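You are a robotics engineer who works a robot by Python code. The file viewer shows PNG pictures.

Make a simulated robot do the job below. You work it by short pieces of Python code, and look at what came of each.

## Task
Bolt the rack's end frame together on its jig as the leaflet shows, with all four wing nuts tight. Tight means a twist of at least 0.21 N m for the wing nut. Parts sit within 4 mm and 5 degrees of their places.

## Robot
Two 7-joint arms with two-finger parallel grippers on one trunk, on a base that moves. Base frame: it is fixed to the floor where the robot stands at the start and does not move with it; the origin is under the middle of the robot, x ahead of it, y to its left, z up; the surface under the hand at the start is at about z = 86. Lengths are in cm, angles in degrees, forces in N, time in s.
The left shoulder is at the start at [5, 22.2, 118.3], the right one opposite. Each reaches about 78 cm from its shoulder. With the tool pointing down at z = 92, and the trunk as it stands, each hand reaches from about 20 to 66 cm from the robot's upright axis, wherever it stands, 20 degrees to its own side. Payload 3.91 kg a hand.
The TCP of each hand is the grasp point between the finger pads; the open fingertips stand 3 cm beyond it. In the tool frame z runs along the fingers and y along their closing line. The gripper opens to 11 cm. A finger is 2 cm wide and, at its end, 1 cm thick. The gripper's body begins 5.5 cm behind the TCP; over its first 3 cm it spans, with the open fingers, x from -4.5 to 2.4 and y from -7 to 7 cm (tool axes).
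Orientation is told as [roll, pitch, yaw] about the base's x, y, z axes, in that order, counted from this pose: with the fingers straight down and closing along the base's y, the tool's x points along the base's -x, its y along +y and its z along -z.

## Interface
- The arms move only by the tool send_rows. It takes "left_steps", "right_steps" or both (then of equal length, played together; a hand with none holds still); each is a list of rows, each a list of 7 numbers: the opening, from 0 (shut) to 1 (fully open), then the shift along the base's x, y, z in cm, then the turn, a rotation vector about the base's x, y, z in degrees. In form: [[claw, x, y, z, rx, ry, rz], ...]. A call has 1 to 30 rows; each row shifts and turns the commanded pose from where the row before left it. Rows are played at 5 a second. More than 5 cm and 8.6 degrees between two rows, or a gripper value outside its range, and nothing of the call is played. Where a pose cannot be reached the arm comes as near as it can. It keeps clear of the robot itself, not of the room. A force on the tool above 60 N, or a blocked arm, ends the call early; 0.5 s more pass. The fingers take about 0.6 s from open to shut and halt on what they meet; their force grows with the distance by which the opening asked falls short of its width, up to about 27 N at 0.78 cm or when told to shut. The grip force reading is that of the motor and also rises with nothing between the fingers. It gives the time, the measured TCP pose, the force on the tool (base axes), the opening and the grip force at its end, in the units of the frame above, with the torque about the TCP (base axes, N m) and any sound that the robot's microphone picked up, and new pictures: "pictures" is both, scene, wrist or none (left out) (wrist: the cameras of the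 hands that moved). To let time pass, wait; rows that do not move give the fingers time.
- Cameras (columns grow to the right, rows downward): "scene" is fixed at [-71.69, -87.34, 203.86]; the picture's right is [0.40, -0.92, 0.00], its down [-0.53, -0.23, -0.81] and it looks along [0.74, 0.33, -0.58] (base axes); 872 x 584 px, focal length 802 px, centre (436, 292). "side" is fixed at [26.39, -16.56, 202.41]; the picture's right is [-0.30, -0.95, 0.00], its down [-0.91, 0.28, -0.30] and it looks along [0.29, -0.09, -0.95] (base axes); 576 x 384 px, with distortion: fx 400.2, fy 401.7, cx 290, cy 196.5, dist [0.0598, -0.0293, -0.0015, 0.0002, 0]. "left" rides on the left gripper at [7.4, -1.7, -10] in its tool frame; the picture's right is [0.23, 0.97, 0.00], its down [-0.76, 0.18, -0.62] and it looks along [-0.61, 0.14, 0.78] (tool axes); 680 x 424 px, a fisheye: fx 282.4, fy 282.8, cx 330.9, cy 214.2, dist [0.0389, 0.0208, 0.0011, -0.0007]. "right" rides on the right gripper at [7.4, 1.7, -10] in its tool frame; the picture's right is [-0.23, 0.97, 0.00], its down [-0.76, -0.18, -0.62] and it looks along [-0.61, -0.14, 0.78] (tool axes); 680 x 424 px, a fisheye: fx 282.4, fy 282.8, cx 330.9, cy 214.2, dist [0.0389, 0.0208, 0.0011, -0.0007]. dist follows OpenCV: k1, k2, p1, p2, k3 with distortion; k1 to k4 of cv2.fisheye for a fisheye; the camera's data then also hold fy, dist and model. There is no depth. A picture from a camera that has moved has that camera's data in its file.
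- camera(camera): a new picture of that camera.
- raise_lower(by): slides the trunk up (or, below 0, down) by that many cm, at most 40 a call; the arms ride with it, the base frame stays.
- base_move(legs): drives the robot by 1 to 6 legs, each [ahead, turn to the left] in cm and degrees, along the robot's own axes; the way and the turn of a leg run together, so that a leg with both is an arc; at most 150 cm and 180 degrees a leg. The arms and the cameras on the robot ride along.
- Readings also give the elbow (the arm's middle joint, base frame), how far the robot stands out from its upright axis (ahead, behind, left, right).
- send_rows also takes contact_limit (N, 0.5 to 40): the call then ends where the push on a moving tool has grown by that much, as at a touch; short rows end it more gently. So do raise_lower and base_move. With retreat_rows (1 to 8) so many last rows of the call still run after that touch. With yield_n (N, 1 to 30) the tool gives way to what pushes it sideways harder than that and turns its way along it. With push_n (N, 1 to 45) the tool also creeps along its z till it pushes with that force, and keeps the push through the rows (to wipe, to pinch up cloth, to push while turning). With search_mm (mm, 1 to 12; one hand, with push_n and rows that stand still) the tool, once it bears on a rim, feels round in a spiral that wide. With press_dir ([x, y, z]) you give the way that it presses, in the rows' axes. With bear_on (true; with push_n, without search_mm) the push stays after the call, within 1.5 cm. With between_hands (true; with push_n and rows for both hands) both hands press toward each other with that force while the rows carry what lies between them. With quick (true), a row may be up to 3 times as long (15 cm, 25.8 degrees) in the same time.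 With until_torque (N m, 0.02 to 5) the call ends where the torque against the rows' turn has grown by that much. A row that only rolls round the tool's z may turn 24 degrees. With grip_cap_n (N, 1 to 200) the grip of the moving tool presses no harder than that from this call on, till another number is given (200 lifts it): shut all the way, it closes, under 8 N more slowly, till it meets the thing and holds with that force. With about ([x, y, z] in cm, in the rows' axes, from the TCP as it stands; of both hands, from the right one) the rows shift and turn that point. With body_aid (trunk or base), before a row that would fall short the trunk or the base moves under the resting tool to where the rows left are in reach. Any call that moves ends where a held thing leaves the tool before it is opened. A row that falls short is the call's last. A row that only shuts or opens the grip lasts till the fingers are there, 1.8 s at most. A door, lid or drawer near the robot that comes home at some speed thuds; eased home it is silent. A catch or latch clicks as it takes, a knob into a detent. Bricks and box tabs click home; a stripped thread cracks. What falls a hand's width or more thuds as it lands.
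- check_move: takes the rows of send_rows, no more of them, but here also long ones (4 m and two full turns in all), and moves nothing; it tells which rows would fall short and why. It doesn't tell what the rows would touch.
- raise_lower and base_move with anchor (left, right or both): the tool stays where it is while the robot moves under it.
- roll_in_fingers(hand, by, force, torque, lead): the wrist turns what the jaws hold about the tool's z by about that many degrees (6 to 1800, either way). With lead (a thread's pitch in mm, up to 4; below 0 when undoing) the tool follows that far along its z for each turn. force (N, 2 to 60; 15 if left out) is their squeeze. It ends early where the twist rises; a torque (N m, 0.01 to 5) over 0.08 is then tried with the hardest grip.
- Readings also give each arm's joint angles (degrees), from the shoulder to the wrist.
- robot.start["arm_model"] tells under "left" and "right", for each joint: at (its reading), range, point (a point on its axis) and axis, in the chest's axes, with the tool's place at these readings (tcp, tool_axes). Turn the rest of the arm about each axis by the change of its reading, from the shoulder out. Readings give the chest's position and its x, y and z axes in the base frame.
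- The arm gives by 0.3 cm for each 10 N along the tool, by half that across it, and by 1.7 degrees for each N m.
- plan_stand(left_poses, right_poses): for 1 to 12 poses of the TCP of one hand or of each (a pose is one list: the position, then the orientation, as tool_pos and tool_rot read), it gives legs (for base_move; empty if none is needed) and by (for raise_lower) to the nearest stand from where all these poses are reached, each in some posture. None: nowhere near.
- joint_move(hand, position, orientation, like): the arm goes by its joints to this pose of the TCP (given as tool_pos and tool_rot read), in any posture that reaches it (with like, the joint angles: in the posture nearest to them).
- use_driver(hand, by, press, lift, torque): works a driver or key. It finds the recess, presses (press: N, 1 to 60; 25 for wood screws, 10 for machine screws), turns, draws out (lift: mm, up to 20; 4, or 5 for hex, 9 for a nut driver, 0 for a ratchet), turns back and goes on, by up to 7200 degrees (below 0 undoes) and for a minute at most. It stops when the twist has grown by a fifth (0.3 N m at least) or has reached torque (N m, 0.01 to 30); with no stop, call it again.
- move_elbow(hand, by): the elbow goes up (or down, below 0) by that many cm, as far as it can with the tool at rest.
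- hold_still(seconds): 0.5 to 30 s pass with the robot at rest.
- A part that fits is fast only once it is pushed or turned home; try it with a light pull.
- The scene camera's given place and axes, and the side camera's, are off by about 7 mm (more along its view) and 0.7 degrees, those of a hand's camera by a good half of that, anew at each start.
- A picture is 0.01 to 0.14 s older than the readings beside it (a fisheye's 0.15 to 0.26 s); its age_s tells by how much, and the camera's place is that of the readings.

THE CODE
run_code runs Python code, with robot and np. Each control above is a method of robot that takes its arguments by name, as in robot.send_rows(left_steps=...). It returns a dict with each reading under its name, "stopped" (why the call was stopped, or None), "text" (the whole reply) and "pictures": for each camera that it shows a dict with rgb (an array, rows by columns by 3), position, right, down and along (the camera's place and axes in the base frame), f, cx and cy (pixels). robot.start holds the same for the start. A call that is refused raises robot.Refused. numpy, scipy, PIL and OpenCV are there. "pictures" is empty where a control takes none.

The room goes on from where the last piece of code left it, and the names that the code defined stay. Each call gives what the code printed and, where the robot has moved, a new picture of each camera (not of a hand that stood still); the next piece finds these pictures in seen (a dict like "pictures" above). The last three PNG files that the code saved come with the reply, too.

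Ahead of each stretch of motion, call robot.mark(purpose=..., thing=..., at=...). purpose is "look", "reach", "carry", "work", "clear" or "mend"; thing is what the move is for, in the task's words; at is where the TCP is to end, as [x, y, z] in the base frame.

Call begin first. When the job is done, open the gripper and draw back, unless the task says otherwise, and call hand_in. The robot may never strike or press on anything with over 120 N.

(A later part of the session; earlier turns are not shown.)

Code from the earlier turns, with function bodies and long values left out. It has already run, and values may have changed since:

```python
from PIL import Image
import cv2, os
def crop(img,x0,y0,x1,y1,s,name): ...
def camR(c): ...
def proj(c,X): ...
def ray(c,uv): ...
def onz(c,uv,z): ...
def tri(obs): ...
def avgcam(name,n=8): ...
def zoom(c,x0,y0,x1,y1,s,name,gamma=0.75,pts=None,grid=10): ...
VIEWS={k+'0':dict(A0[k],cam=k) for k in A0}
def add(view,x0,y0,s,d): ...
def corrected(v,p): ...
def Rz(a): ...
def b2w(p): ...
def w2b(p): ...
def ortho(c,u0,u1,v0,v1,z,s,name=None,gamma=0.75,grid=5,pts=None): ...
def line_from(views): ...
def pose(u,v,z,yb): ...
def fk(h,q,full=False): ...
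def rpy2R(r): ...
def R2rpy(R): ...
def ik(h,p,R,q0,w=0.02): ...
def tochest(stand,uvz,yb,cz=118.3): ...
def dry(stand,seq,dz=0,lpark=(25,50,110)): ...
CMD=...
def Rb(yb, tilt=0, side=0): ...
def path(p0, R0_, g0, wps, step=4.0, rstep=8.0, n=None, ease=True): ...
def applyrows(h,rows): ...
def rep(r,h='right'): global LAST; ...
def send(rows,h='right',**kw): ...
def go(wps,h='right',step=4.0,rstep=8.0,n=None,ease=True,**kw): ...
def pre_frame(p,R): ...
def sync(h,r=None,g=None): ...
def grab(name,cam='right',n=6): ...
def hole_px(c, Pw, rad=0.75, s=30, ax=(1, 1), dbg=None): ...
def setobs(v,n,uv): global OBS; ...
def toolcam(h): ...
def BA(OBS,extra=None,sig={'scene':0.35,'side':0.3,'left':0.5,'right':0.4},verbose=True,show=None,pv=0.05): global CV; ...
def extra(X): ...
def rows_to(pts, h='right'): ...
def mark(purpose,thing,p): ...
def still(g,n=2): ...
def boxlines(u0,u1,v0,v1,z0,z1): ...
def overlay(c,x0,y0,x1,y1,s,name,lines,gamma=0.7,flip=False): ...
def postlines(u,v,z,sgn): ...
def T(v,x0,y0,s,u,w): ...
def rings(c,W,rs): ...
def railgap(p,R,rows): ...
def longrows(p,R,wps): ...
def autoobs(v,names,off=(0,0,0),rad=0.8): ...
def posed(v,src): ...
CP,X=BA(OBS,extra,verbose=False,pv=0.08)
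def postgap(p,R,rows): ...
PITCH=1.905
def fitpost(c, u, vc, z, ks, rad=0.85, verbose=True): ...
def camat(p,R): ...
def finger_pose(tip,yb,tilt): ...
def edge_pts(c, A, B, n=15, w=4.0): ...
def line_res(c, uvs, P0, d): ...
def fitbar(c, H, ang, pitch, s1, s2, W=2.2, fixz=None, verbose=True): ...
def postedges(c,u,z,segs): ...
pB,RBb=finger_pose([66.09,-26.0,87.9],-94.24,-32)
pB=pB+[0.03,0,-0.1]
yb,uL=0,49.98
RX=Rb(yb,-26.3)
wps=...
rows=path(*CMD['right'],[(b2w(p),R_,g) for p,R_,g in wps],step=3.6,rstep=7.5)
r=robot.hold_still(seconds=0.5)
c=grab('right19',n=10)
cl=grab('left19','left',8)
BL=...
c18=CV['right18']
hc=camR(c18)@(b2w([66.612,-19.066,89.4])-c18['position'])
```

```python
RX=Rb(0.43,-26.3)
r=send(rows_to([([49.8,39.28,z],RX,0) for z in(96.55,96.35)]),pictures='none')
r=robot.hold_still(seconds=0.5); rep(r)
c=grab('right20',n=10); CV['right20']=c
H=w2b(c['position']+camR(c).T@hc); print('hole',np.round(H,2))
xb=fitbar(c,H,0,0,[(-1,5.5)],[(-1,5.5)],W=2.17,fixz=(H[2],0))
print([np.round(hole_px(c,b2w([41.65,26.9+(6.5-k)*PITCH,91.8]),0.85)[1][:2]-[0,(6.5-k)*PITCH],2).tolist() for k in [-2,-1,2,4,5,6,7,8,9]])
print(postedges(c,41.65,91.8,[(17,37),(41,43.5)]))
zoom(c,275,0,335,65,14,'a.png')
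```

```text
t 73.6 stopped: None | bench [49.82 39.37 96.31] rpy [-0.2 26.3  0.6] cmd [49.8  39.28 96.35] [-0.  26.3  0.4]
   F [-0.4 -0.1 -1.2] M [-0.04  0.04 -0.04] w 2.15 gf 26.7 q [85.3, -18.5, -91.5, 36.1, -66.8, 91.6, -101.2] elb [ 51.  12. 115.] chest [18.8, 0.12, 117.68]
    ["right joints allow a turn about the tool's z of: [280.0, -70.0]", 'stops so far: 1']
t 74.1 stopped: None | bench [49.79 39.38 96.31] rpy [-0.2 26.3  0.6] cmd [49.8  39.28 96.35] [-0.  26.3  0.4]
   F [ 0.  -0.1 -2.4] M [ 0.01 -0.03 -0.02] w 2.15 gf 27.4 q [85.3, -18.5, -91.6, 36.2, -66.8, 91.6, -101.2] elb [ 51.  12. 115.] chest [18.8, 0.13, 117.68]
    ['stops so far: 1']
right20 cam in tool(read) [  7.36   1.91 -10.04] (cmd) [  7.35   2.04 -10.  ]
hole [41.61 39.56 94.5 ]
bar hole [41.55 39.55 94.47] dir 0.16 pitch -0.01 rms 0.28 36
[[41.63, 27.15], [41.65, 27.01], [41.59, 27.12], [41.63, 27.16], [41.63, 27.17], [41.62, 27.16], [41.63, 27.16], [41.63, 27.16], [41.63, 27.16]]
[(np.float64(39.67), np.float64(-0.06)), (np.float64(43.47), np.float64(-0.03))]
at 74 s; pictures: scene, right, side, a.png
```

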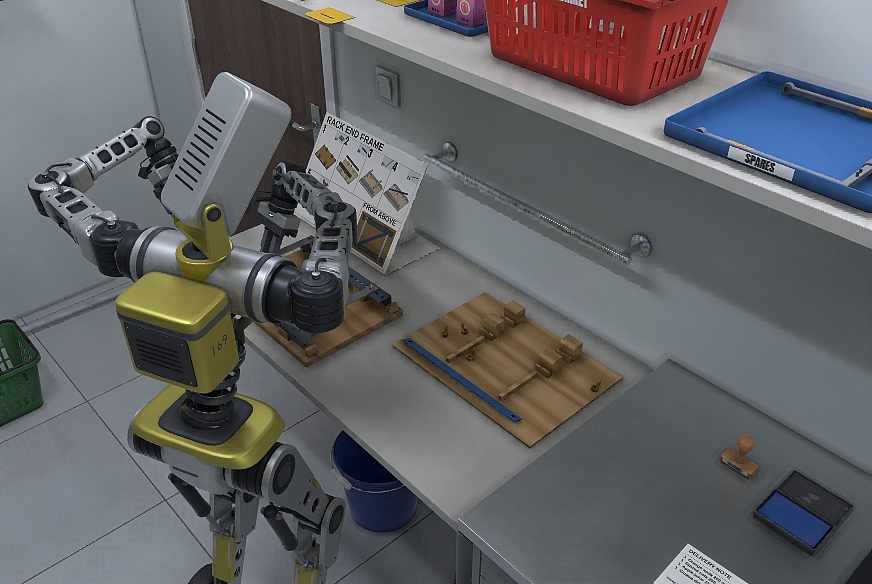

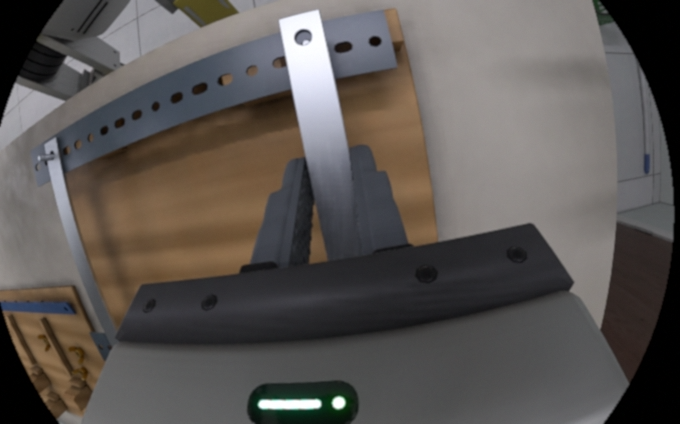

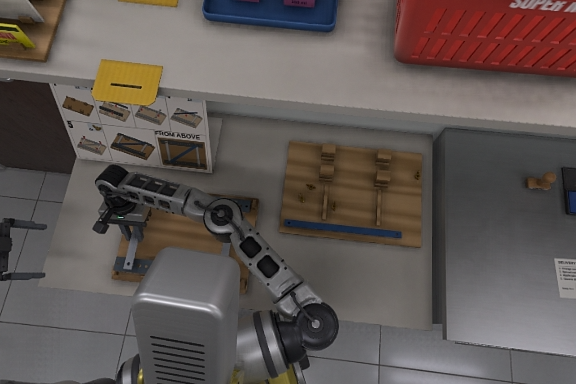

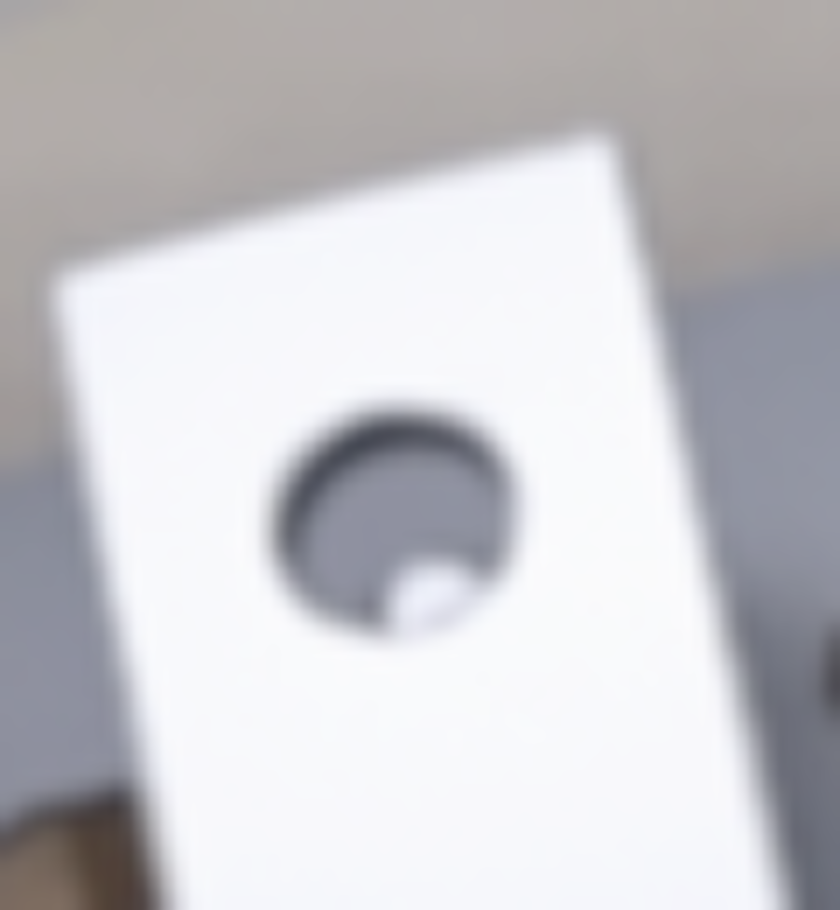

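```python
RX=Rb(0.38,-26.3)
r=send(rows_to([([49.77,39.25,z],RX,0) for z in(96.05,95.8,95.55,95.25,94.9,94.55,94.25,94.0,93.85)]),contact_limit=4,pictures='none')
r=robot.hold_still(seconds=0.5); rep(r); print(w2b(r['right_mean force']))
c=grab('right21',n=6); CV['right21']=c
cl=grab('left21','left',8); CV['left21']=cl
zoom(c,275,0,335,65,14,'a.png')
zoom(cl,255,110,440,230,7,'b.png')
```

```text
t 76.6 stopped: stopped in row 9 (right hand): the force on the tool changed by as much as was asked; the commanded pose now lies on the row's line, as far along as the tool got | bench [49.67 39.21 94.22] rpy [-0.1 26.3  0.6] cmd [49.77 39.25 93.85] [-0.  26.3  0.4]
   F [0.  0.2 0.5] M [0.01 0.07 0.  ] w 2.15 gf 26.8 q [83.0, -18.8, -92.6, 35.5, -67.8, 89.9, -102.3] elb [ 51.  12. 114.] chest [18.79, 0.13, 117.68]
    ["right joints allow a turn about the tool's z of: [280.0, -70.0]", 'stops so far: 1', "stopped in row 9 (right hand): the force on the tool changed by as much as was asked; the commanded pose now lies on the row's line, as far along as the tool got"]
t 77.1 stopped: None | bench [49.67 39.21 94.22] rpy [-0.  26.3  0.4] cmd [49.77 39.25 93.85] [-0.  26.3  0.4]
   F [ 0.2  0.8 -0.2] M [ 0.    0.07 -0.01] w 2.15 gf 27.2 q [83.0, -18.8, -92.6, 35.5, -67.8, 89.9, -102.3] elb [ 51.  12. 114.] chest [18.79, 0.13, 117.68]
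    ['stops so far: 1']
[-0.24277488 -0.01898313 -0.16      ]
right21 cam in tool(read) [  7.27   1.85 -10.07] (cmd) [  7.52   1.81 -10.36]
left21 cam in tool(read) [  7.51  -1.82 -10.02] (cmd) [  7.52  -1.81 -10.01]
at 77 s; pictures: scene, right, side, a.png, b.png
```

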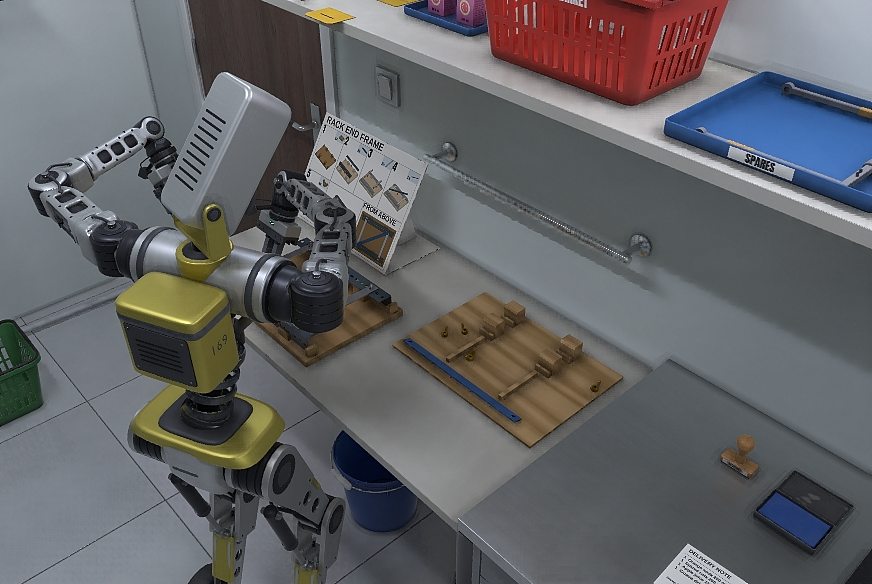

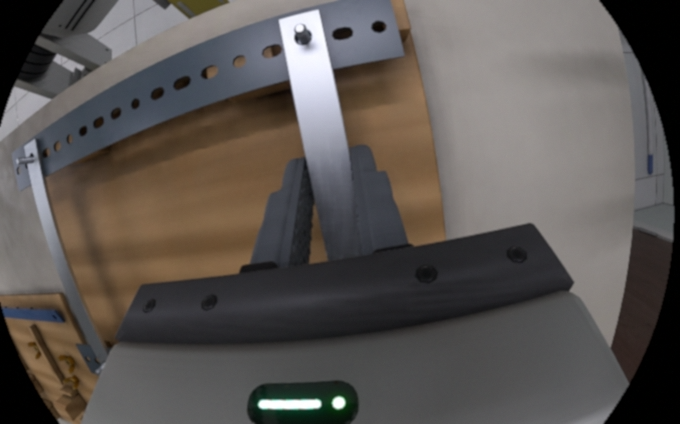

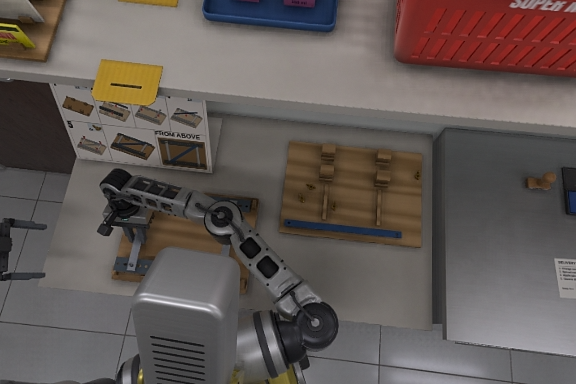

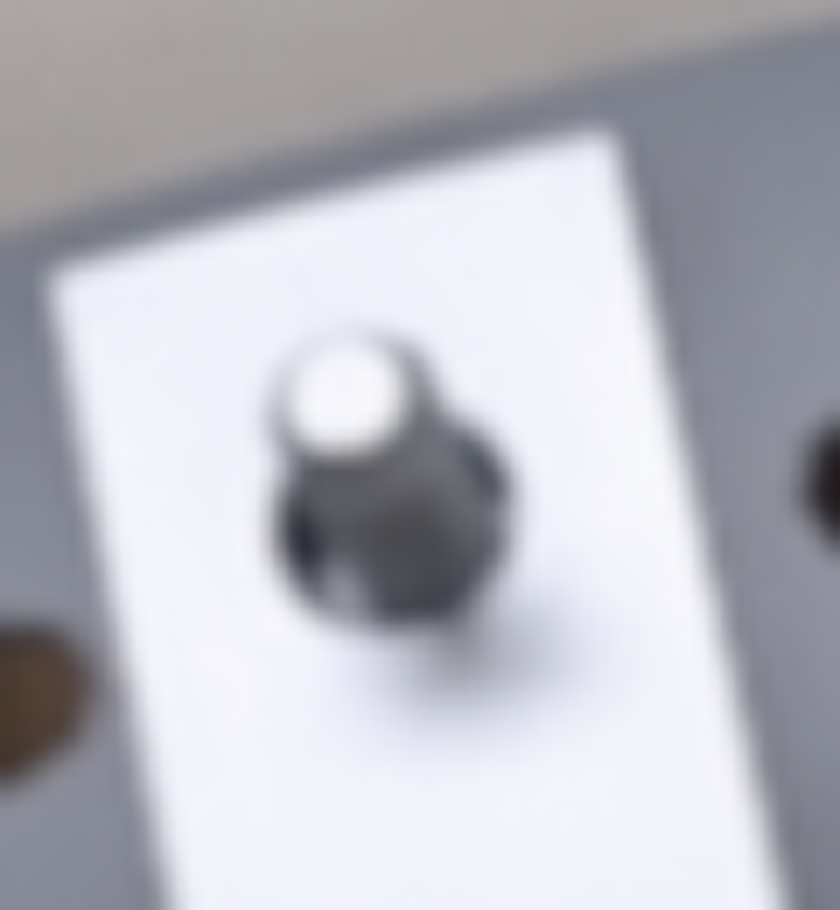

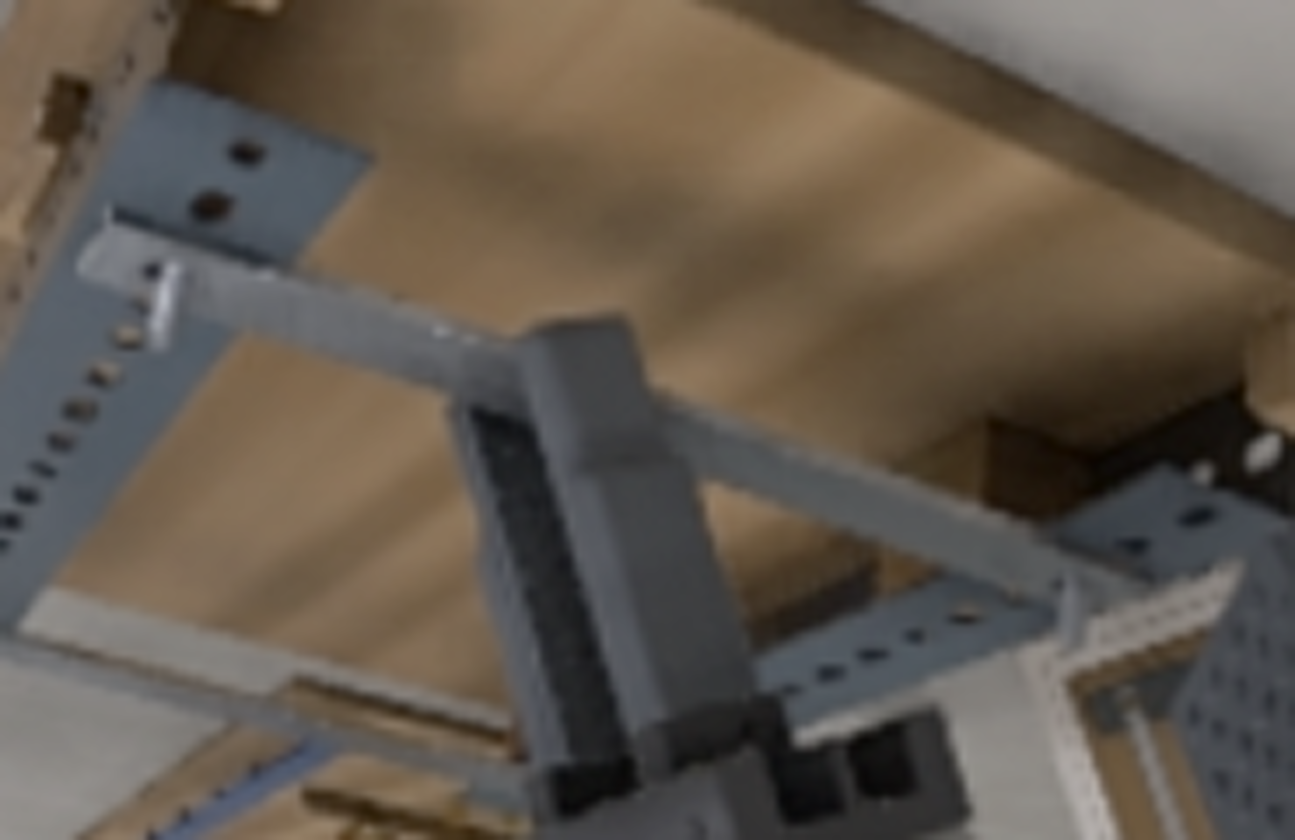

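```python
CMD['right'][0]=b2w([49.77,39.25,94.17])
mark('clear','second grey cross bar',[50,39,98])
r=send([[.32,0,0,0,0,0,0]],pictures='none')
pD,RD=finger_pose([59.22,-17.93,87.35],-90,-20); print(pD)
mark('reach','blue diagonal bar',pD)
r=go([([50.0,39.0,97.6],RX,.32),([52,28,100],Rb(-18,-25),.32),([58,-2,98.5],Rb(-80,-21),.31),([59.22,-11.5,95.5],RD,.3)],pictures='none')
r=robot.hold_still(seconds=0.5); rep(r)
c=grab('right22',n=10); CV['right22']=c
ortho(c,54,76,-21,3,87.6,45,'a.png',grid=2)
cl=grab('left22','left',8); CV['left22']=cl
zoom(cl,225,60,470,270,5.5,'b.png')
```

```text
t 77.7 stopped: None | bench [49.67 39.21 94.22] rpy [-0.  26.3  0.4] cmd [49.77 39.25 94.17] [-0.  26.3  0.4]
   F [-0.6  1.1 -0.8] M [-0.01 -0.03 -0.02] w 3.52 gf 0.1 q [83.0, -18.8, -92.6, 35.4, -67.8, 89.9, -102.3] elb [ 51.  12. 114.] chest [18.79, 0.13, 117.68]
    ["right joints allow a turn about the tool's z of: [280.0, -70.0]", 'stops so far: 1']
[ 59.22       -18.95606043  90.16907786]
t 81.2 stopped: None | bench [ 59.22 -11.43  95.46] rpy [ -0.3  19.9 -90. ] cmd [ 59.22 -11.5   95.5 ] [  0.  20. -90.]
   F [ 0.  -0.1 -0.5] M [0.01 0.02 0.01] w 3.36 gf 0.1 q [83.9, 101.2, -95.0, 127.0, -81.9, 65.6, -43.0] elb [ 40. -39. 118.] chest [18.76, 0.27, 118.13]
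    ["right joints allow a turn about the tool's z of: [210.0, -130.0]", 'stops so far: 1']
t 81.7 stopped: None | bench [ 59.23 -11.41  95.48] rpy [ -0.2  19.7 -89.9] cmd [ 59.22 -11.5   95.5 ] [  0.  20. -90.]
   F [-0.1  0.2  0.1] M [-0.02 -0.04 -0.02] w 3.36 gf 0.0 q [83.9, 101.1, -94.9, 127.1, -82.0, 65.6, -42.9] elb [ 40. -39. 118.] chest [18.76, 0.27, 118.13]
    ['stops so far: 1']
right22 cam in tool(read) [  7.4    1.57 -10.08] (cmd) [ 7.53  1.61 -9.99]
left22 cam in tool(read) [  7.52  -1.83 -10.01] (cmd) [  7.53  -1.82 -10.  ]
at 82 s; pictures: scene, right, side, a.png, b.png
```

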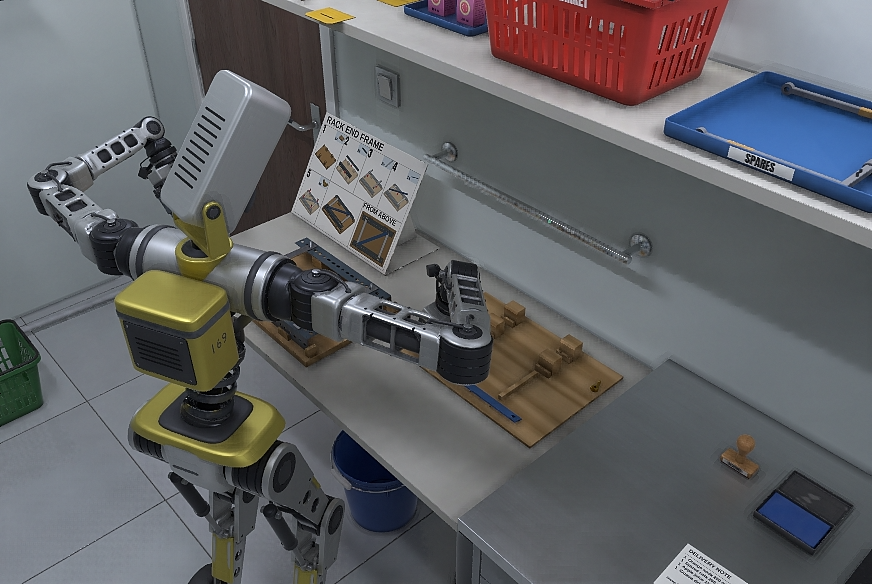

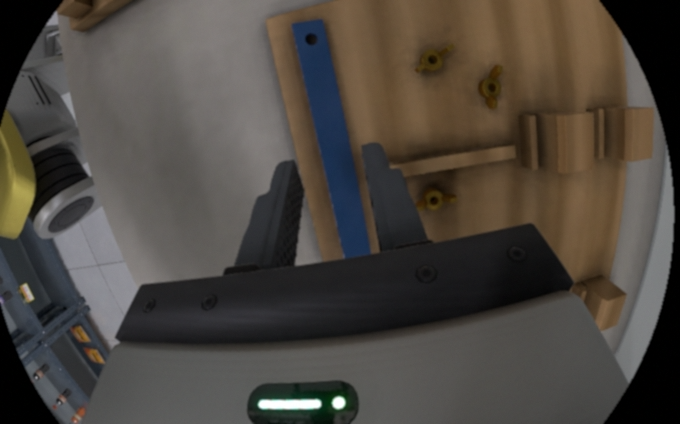

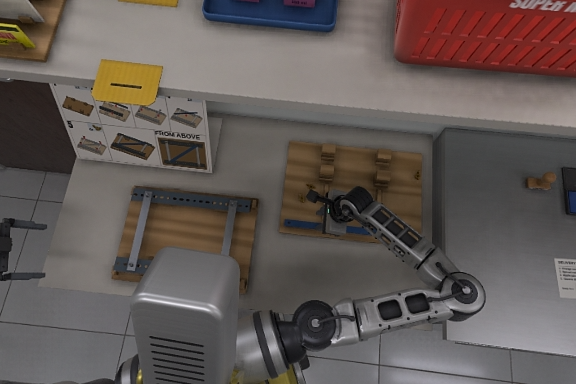

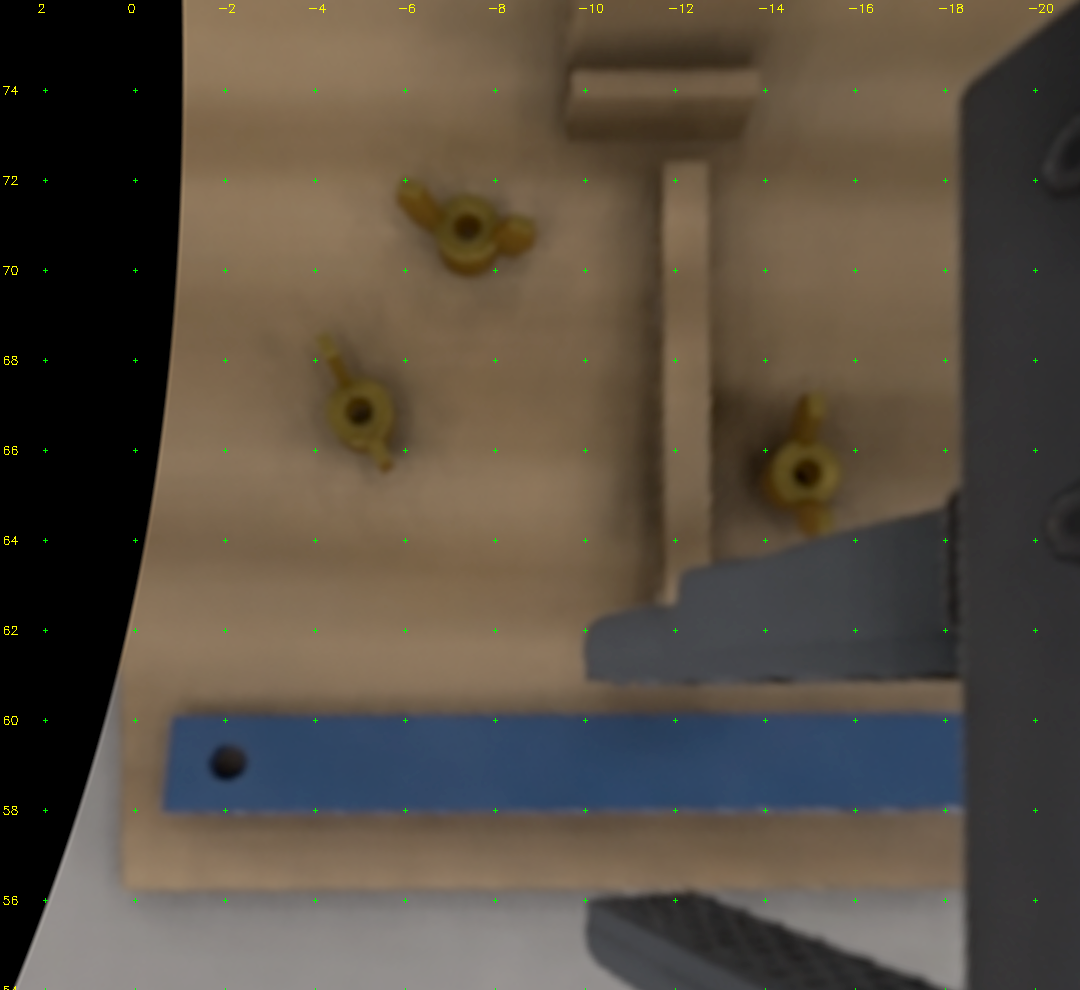

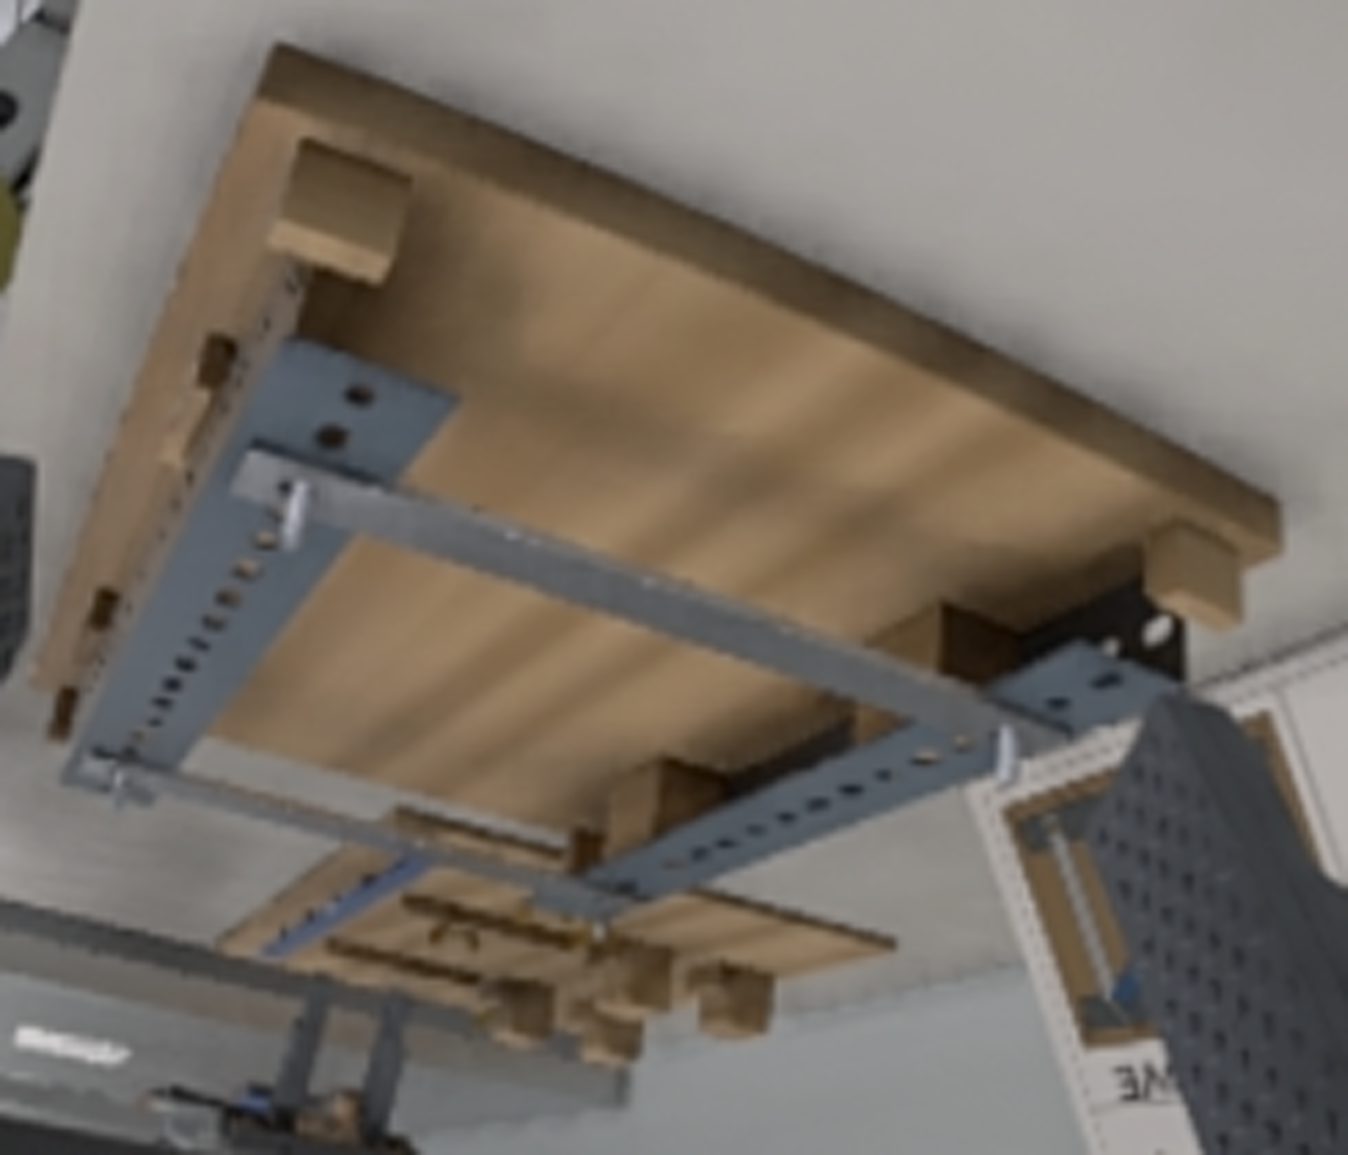

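```python
def O(v,p,z): return (CV[v],proj(CV[v],b2w([p[0],p[1],z]))[0])
for n,o in dict(l_near=[T('right1',115,25,4.3,1306,281),T('left0',0,20,5,891,532),O('right22',(58.0,-0.62),87.6),T('right0',170,140,5,1306,338)],
  l_far=[T('right1',115,25,4.3,1283,339),T('left0',0,20,5,879,576),O('right22',(60.1,-0.85),87.6),T('right0',170,140,5,1280,376)],
  r_near=[T('right1',115,25,4.3,165,104),T('scene0',385,270,5,651,764),T('side0',265,125,7,955,791)],
  r_far=[T('right1',115,25,4.3,177,170),T('scene0',385,270,5,684,746),T('side0',265,125,7,955,746)]).items():
    x,e=tri(o); print(n,np.round(w2b(x),2),e)
zoom(c,280,5,350,75,12,'a.png',gamma=0.6)
zoom(CV['left7'],255,195,325,245,16,'b.png',gamma=0.7)
zoom(CV['scene7'] if 'scene7' in CV else VIEWS['scene7'],395,325,535,435,9,'c.png')
```

```text
l_near [58.01 -0.71 87.71] [array([0.1, 0. ]), array([-0.2,  0.5]), array([0.1, 0.6]), array([ 0.2, -0.5])]
l_far [60.07 -0.67 87.21] [array([-0.4,  0.2]), array([-0.1,  0.1]), array([-0.4, -0.4]), array([ 0.1, -0.3])]
r_near [ 58.3  -35.22  87.42] [array([0.3, 0.5]), array([-0.2, -0. ]), array([0.2, 0.1])]
r_far [ 60.37 -35.19  86.98] [array([-0.2,  0. ]), array([-0. ,  0.1]), array([-0.1, -0. ])]
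Traceback (most recent call last):
  File "code60", line 9, in <module>
    zoom(CV['left7'],255,195,325,245,16,'b.png',gamma=0.7)
         ~~^^^^^^^^^
KeyError: 'left7'
at 82 s; pictures: a.png
```

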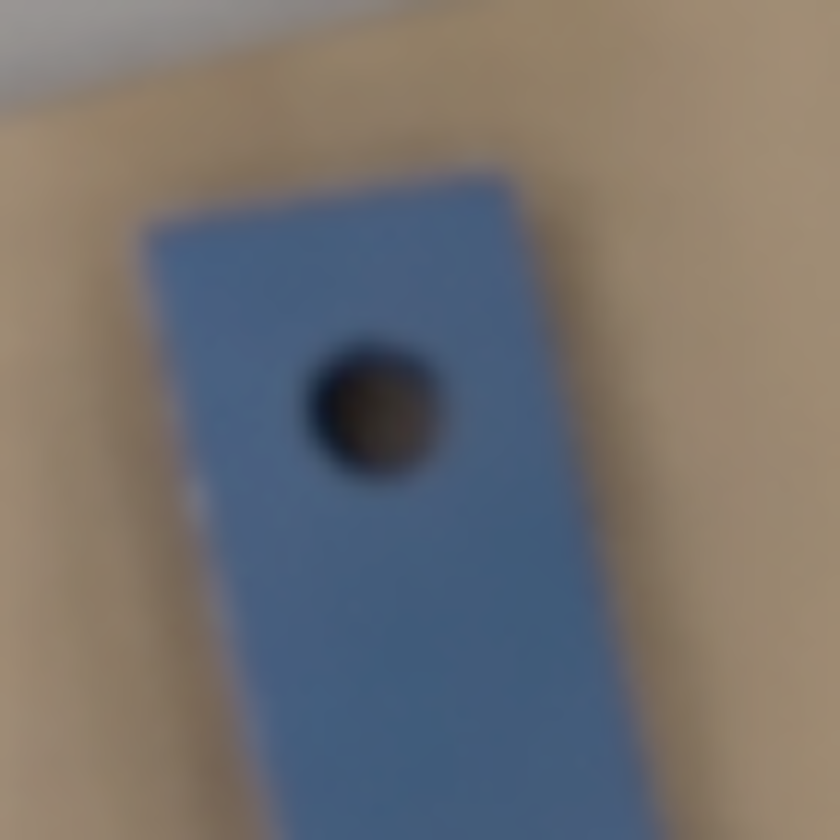

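```python
zoom(VIEWS['left11'],262,200,322,245,18,'a.png',gamma=0.8)
cs=grab('scene22','scene',10)
zoom(VIEWS['scene7'],395,325,535,435,9,'b.png')
i1=cv2.resize(((VIEWS['right13']['rgb'][0:290,80:200]/255.)**.6*255).astype(np.uint8),None,fx=4,fy=4,interpolation=cv2.INTER_CUBIC)
i2=cv2.resize(((VIEWS['right7']['rgb'][0:380,530:660]/255.)**.6*255).astype(np.uint8),None,fx=3.05,fy=3.0527,interpolation=cv2.INTER_CUBIC)
i3=cv2.resize(((VIEWS['right18']['rgb'][0:290,140:280]/255.)**.6*255).astype(np.uint8),None,fx=4,fy=4,interpolation=cv2.INTER_CUBIC)
Image.fromarray(np.hstack([i1[:1158],i2[:1158],i3[:1158]])).save('c.png')
```

```text
at 82 s; pictures: a.png, b.png, c.png
```

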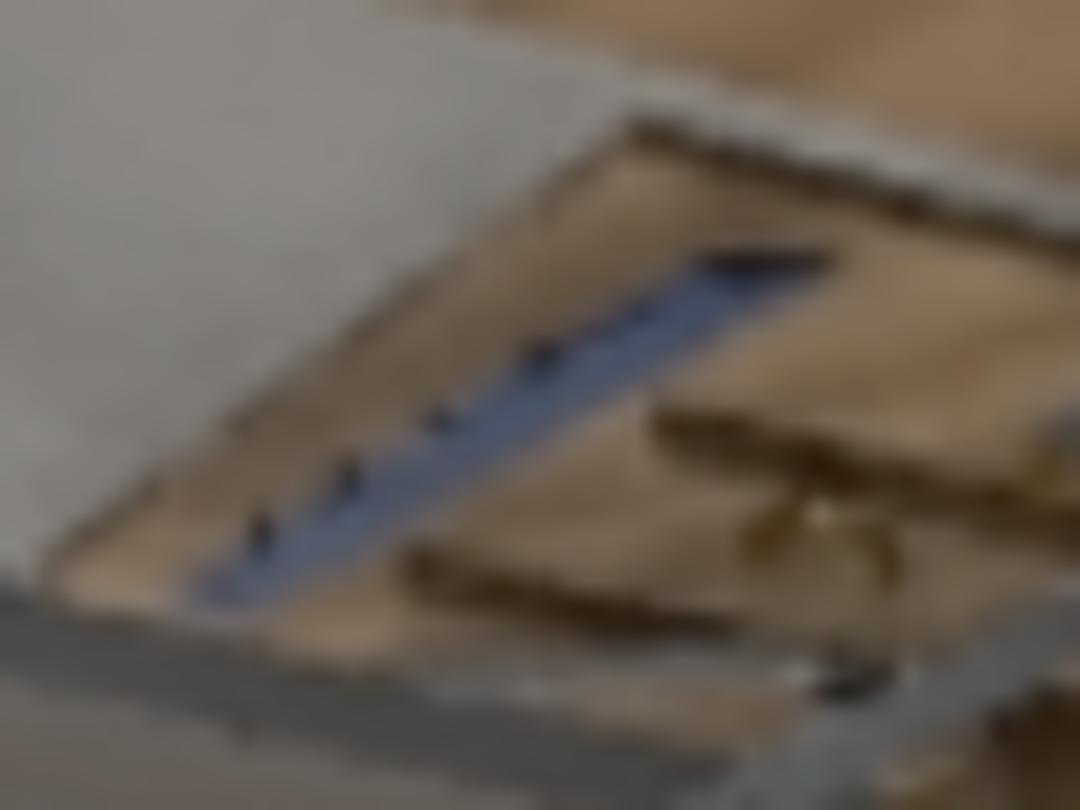

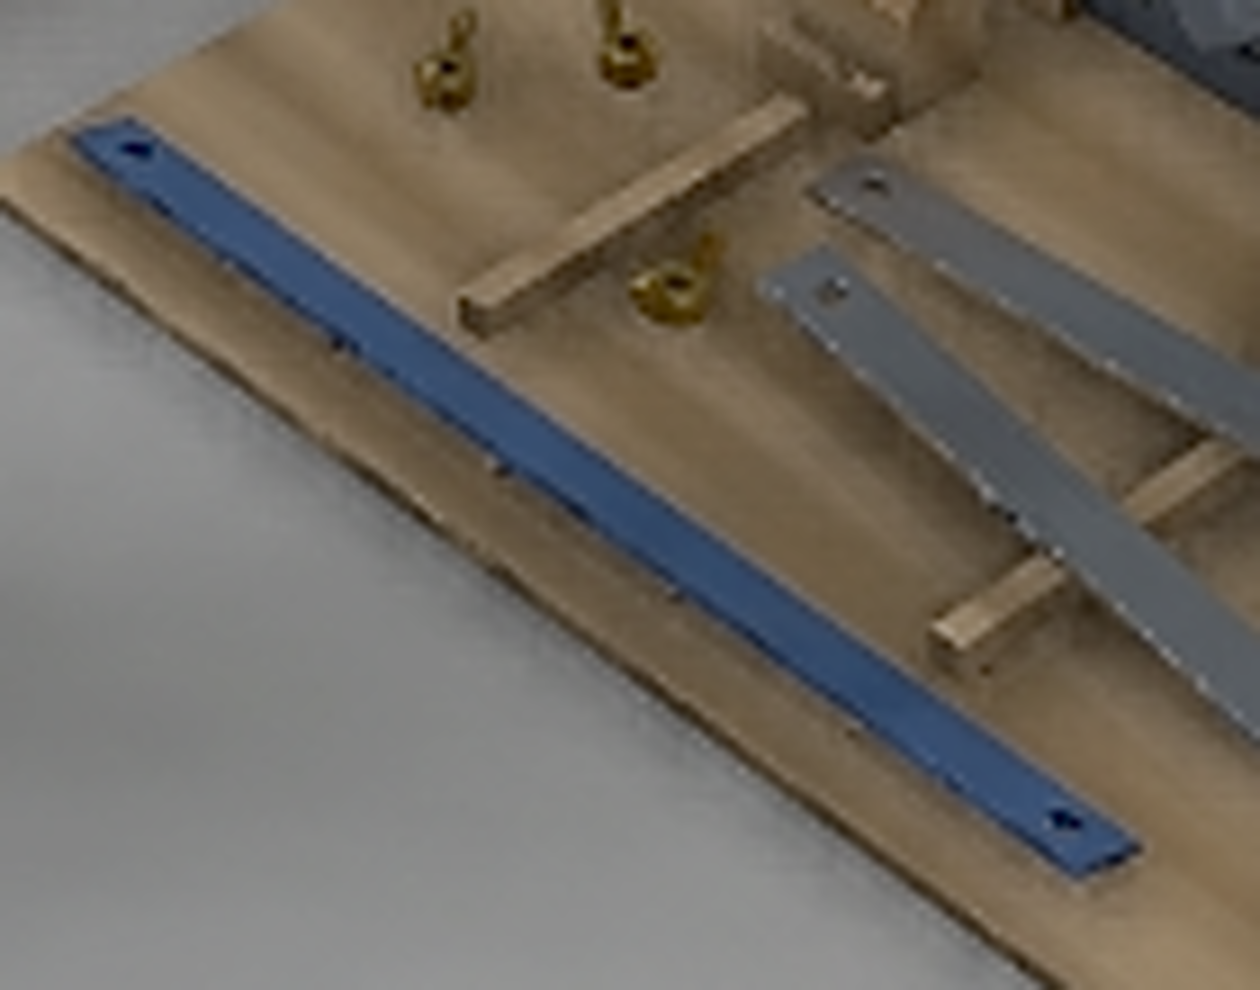

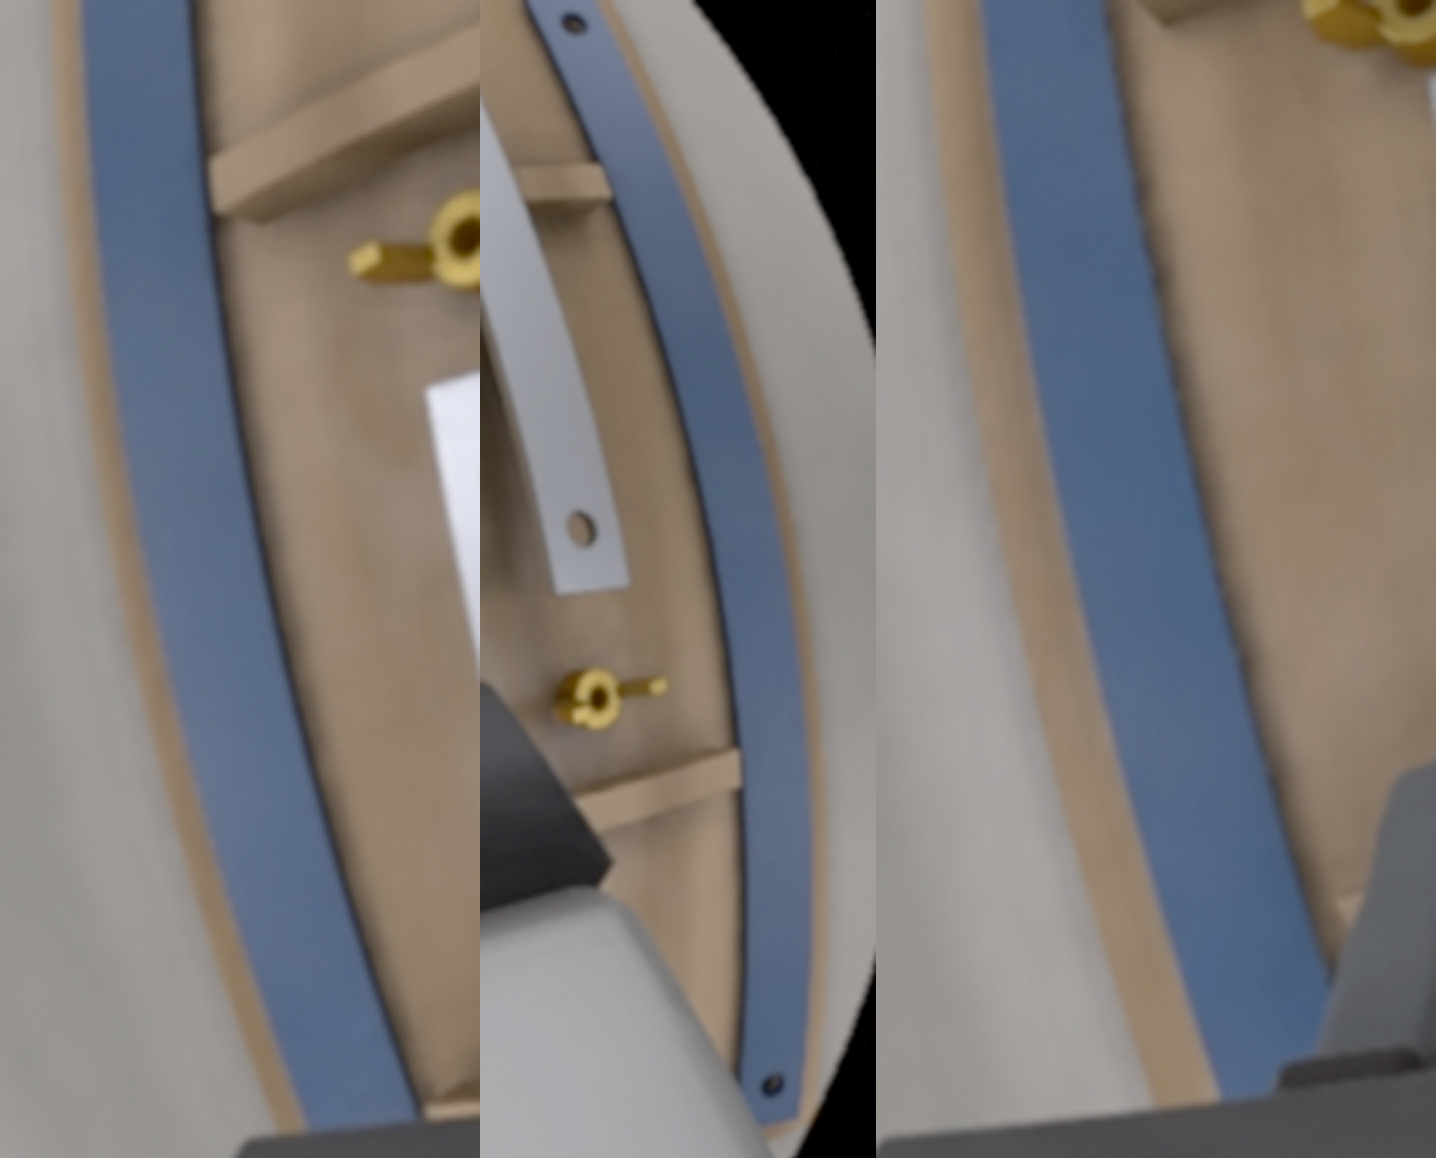

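```python
CV['scene7']=corrected(VIEWS['scene7'],CP['scene'])
for a,b in[(338,342),(497,463),(673,594),(852,734)]: print(np.round(w2b(onz(*T('scene7',395,325,9,a,b),87.2)),2))
for a,b in[(677,402),(541,325),(417,250),(301,182)]: print(np.round(w2b(onz(*T('left0',0,20,5,a,b),87.0)),2))
c=CV['right22']
print('hole',hole_px(c,b2w([59.05,-2.05,87.4]),0.65)[1])
for n,p in dict(n1=(70.95,-7.4),n2=(66.85,-5.0),n3=(65.5,-14.92)).items():
    uv,q,d=hole_px(c,b2w([p[0],p[1],87.6]),0.45); print(n,np.round(q,2),round(d,2),np.round(uv,2))
print(np.round(w2b(c['position']),2))
for du,z in((-1.05,87.65),(1.05,87.15)):
    P_=np.array([w2b(onz(c,e[0],z)) for e in edge_pts(c,[59.08+du,-1.2,z],[59.08+du,-17.5,z],25)]); k=np.polyfit(P_[:,1]+17.9,P_[:,0],1); print(round(k[1],2),round(np.degrees(k[0]),2))
```

```text
[ 58.3  -10.57  87.2 ]
[ 58.2  -16.33  87.2 ]
[ 58.16 -22.38  87.2 ]
[ 57.97 -28.43  87.2 ]
[ 58.22 -10.01  87.  ]
[ 58.33 -16.09  87.  ]
[ 58.26 -22.02  87.  ]
[ 58.27 -27.94  87.  ]
hole [59.01798499 -2.00257363 87.4       ]
n1 [70.94 -7.39 87.6 ] 0.63 [491.94  87.7 ]
n2 [66.84 -5.   87.6 ] 0.62 [432.48  59.84]
n3 [ 65.47 -14.92  87.6 ] 0.62 [433.95 200.65]
[ 60.75  -8.08 107.36]
58.03 -0.32
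60.15 -0.21
at 82 s; pictures: none, as the robot has not moved
```

```python
RD=Rb(-89.77,0); pD=np.array([59.18,-17.93,89.7])
rows=path(*CMD['right'],[(b2w([59.2,-16.8,93.6]),Rb(-89.8,-4),.3),(b2w(pD+[0,0,1.6]),RD,.3)],step=2.0,rstep=6)
r=send(rows,pictures='none')
r=send(rows_to([(pD+[0,0,dz],RD,.3) for dz in(1.1,0.7,0.45,0.3,0.15,0.0,-0.12)]),contact_limit=3,pictures='none')
r=robot.hold_still(seconds=0.5); rep(r); print(w2b(r['right_mean force']))
c=grab('right23',n=10); CV['right23']=c
ortho(c,54,70,-26,-8,87.4,55,'a.png',grid=2)
```

```text
t 83.3 stopped: None | bench [ 59.13 -17.96  91.3 ] rpy [ -0.1   0.  -89.8] cmd [ 59.18 -17.93  91.3 ] [  0.    0.  -89.8]
   F [-0.   0.3  0. ] M [-0.02 -0.02  0.02] w 3.36 gf 0.0 q [76.7, 99.6, -95.4, 125.7, -99.3, 73.9, -37.9] elb [ 41. -39. 119.] chest [18.76, 0.27, 118.13]
    ["right joints allow a turn about the tool's z of: [210.0, -130.0]", 'stops so far: 1']
t 85.4 stopped: stopped in row 7 (right hand): the force on the tool changed by as much as was asked; the commanded pose now lies on the row's line, as far along as the tool got | bench [ 59.14 -17.86  89.73] rpy [ -0.1   0.  -89.8] cmd [ 59.18 -17.93  89.58] [  0.    0.  -89.8]
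   F [ 0.4 -0.1  0.8] M [0.01 0.01 0.  ] w 3.36 gf 0.1 q [75.0, 98.6, -96.8, 124.8, -100.9, 71.1, -37.4] elb [ 41. -38. 119.] chest [18.76, 0.27, 118.13]
    ["right joints allow a turn about the tool's z of: [210.0, -130.0]", 'stops so far: 1', "stopped in row 7 (right hand): the force on the tool changed by as much as was asked; the commanded pose now lies on the row's line, as far along as the tool got"]
t 85.9 stopped: None | bench [ 59.14 -17.86  89.74] rpy [ -0.1   0.  -89.8] cmd [ 59.18 -17.93  89.58] [  0.    0.  -89.8]
   F [ 0.  -0.1  0.4] M [-0.02 -0.01 -0.03] w 3.36 gf 0.1 q [75.0, 98.6, -96.8, 124.8, -100.9, 71.1, -37.4] elb [ 41. -38. 119.] chest [18.76, 0.27, 118.13]
    ['stops so far: 1']
[-0.2049972   0.01939456  0.3       ]
right23 cam in tool(read) [  7.43   1.72 -10.04] (cmd) [  7.49   1.72 -10.2 ]
at 86 s; pictures: scene, right, side, a.png
```

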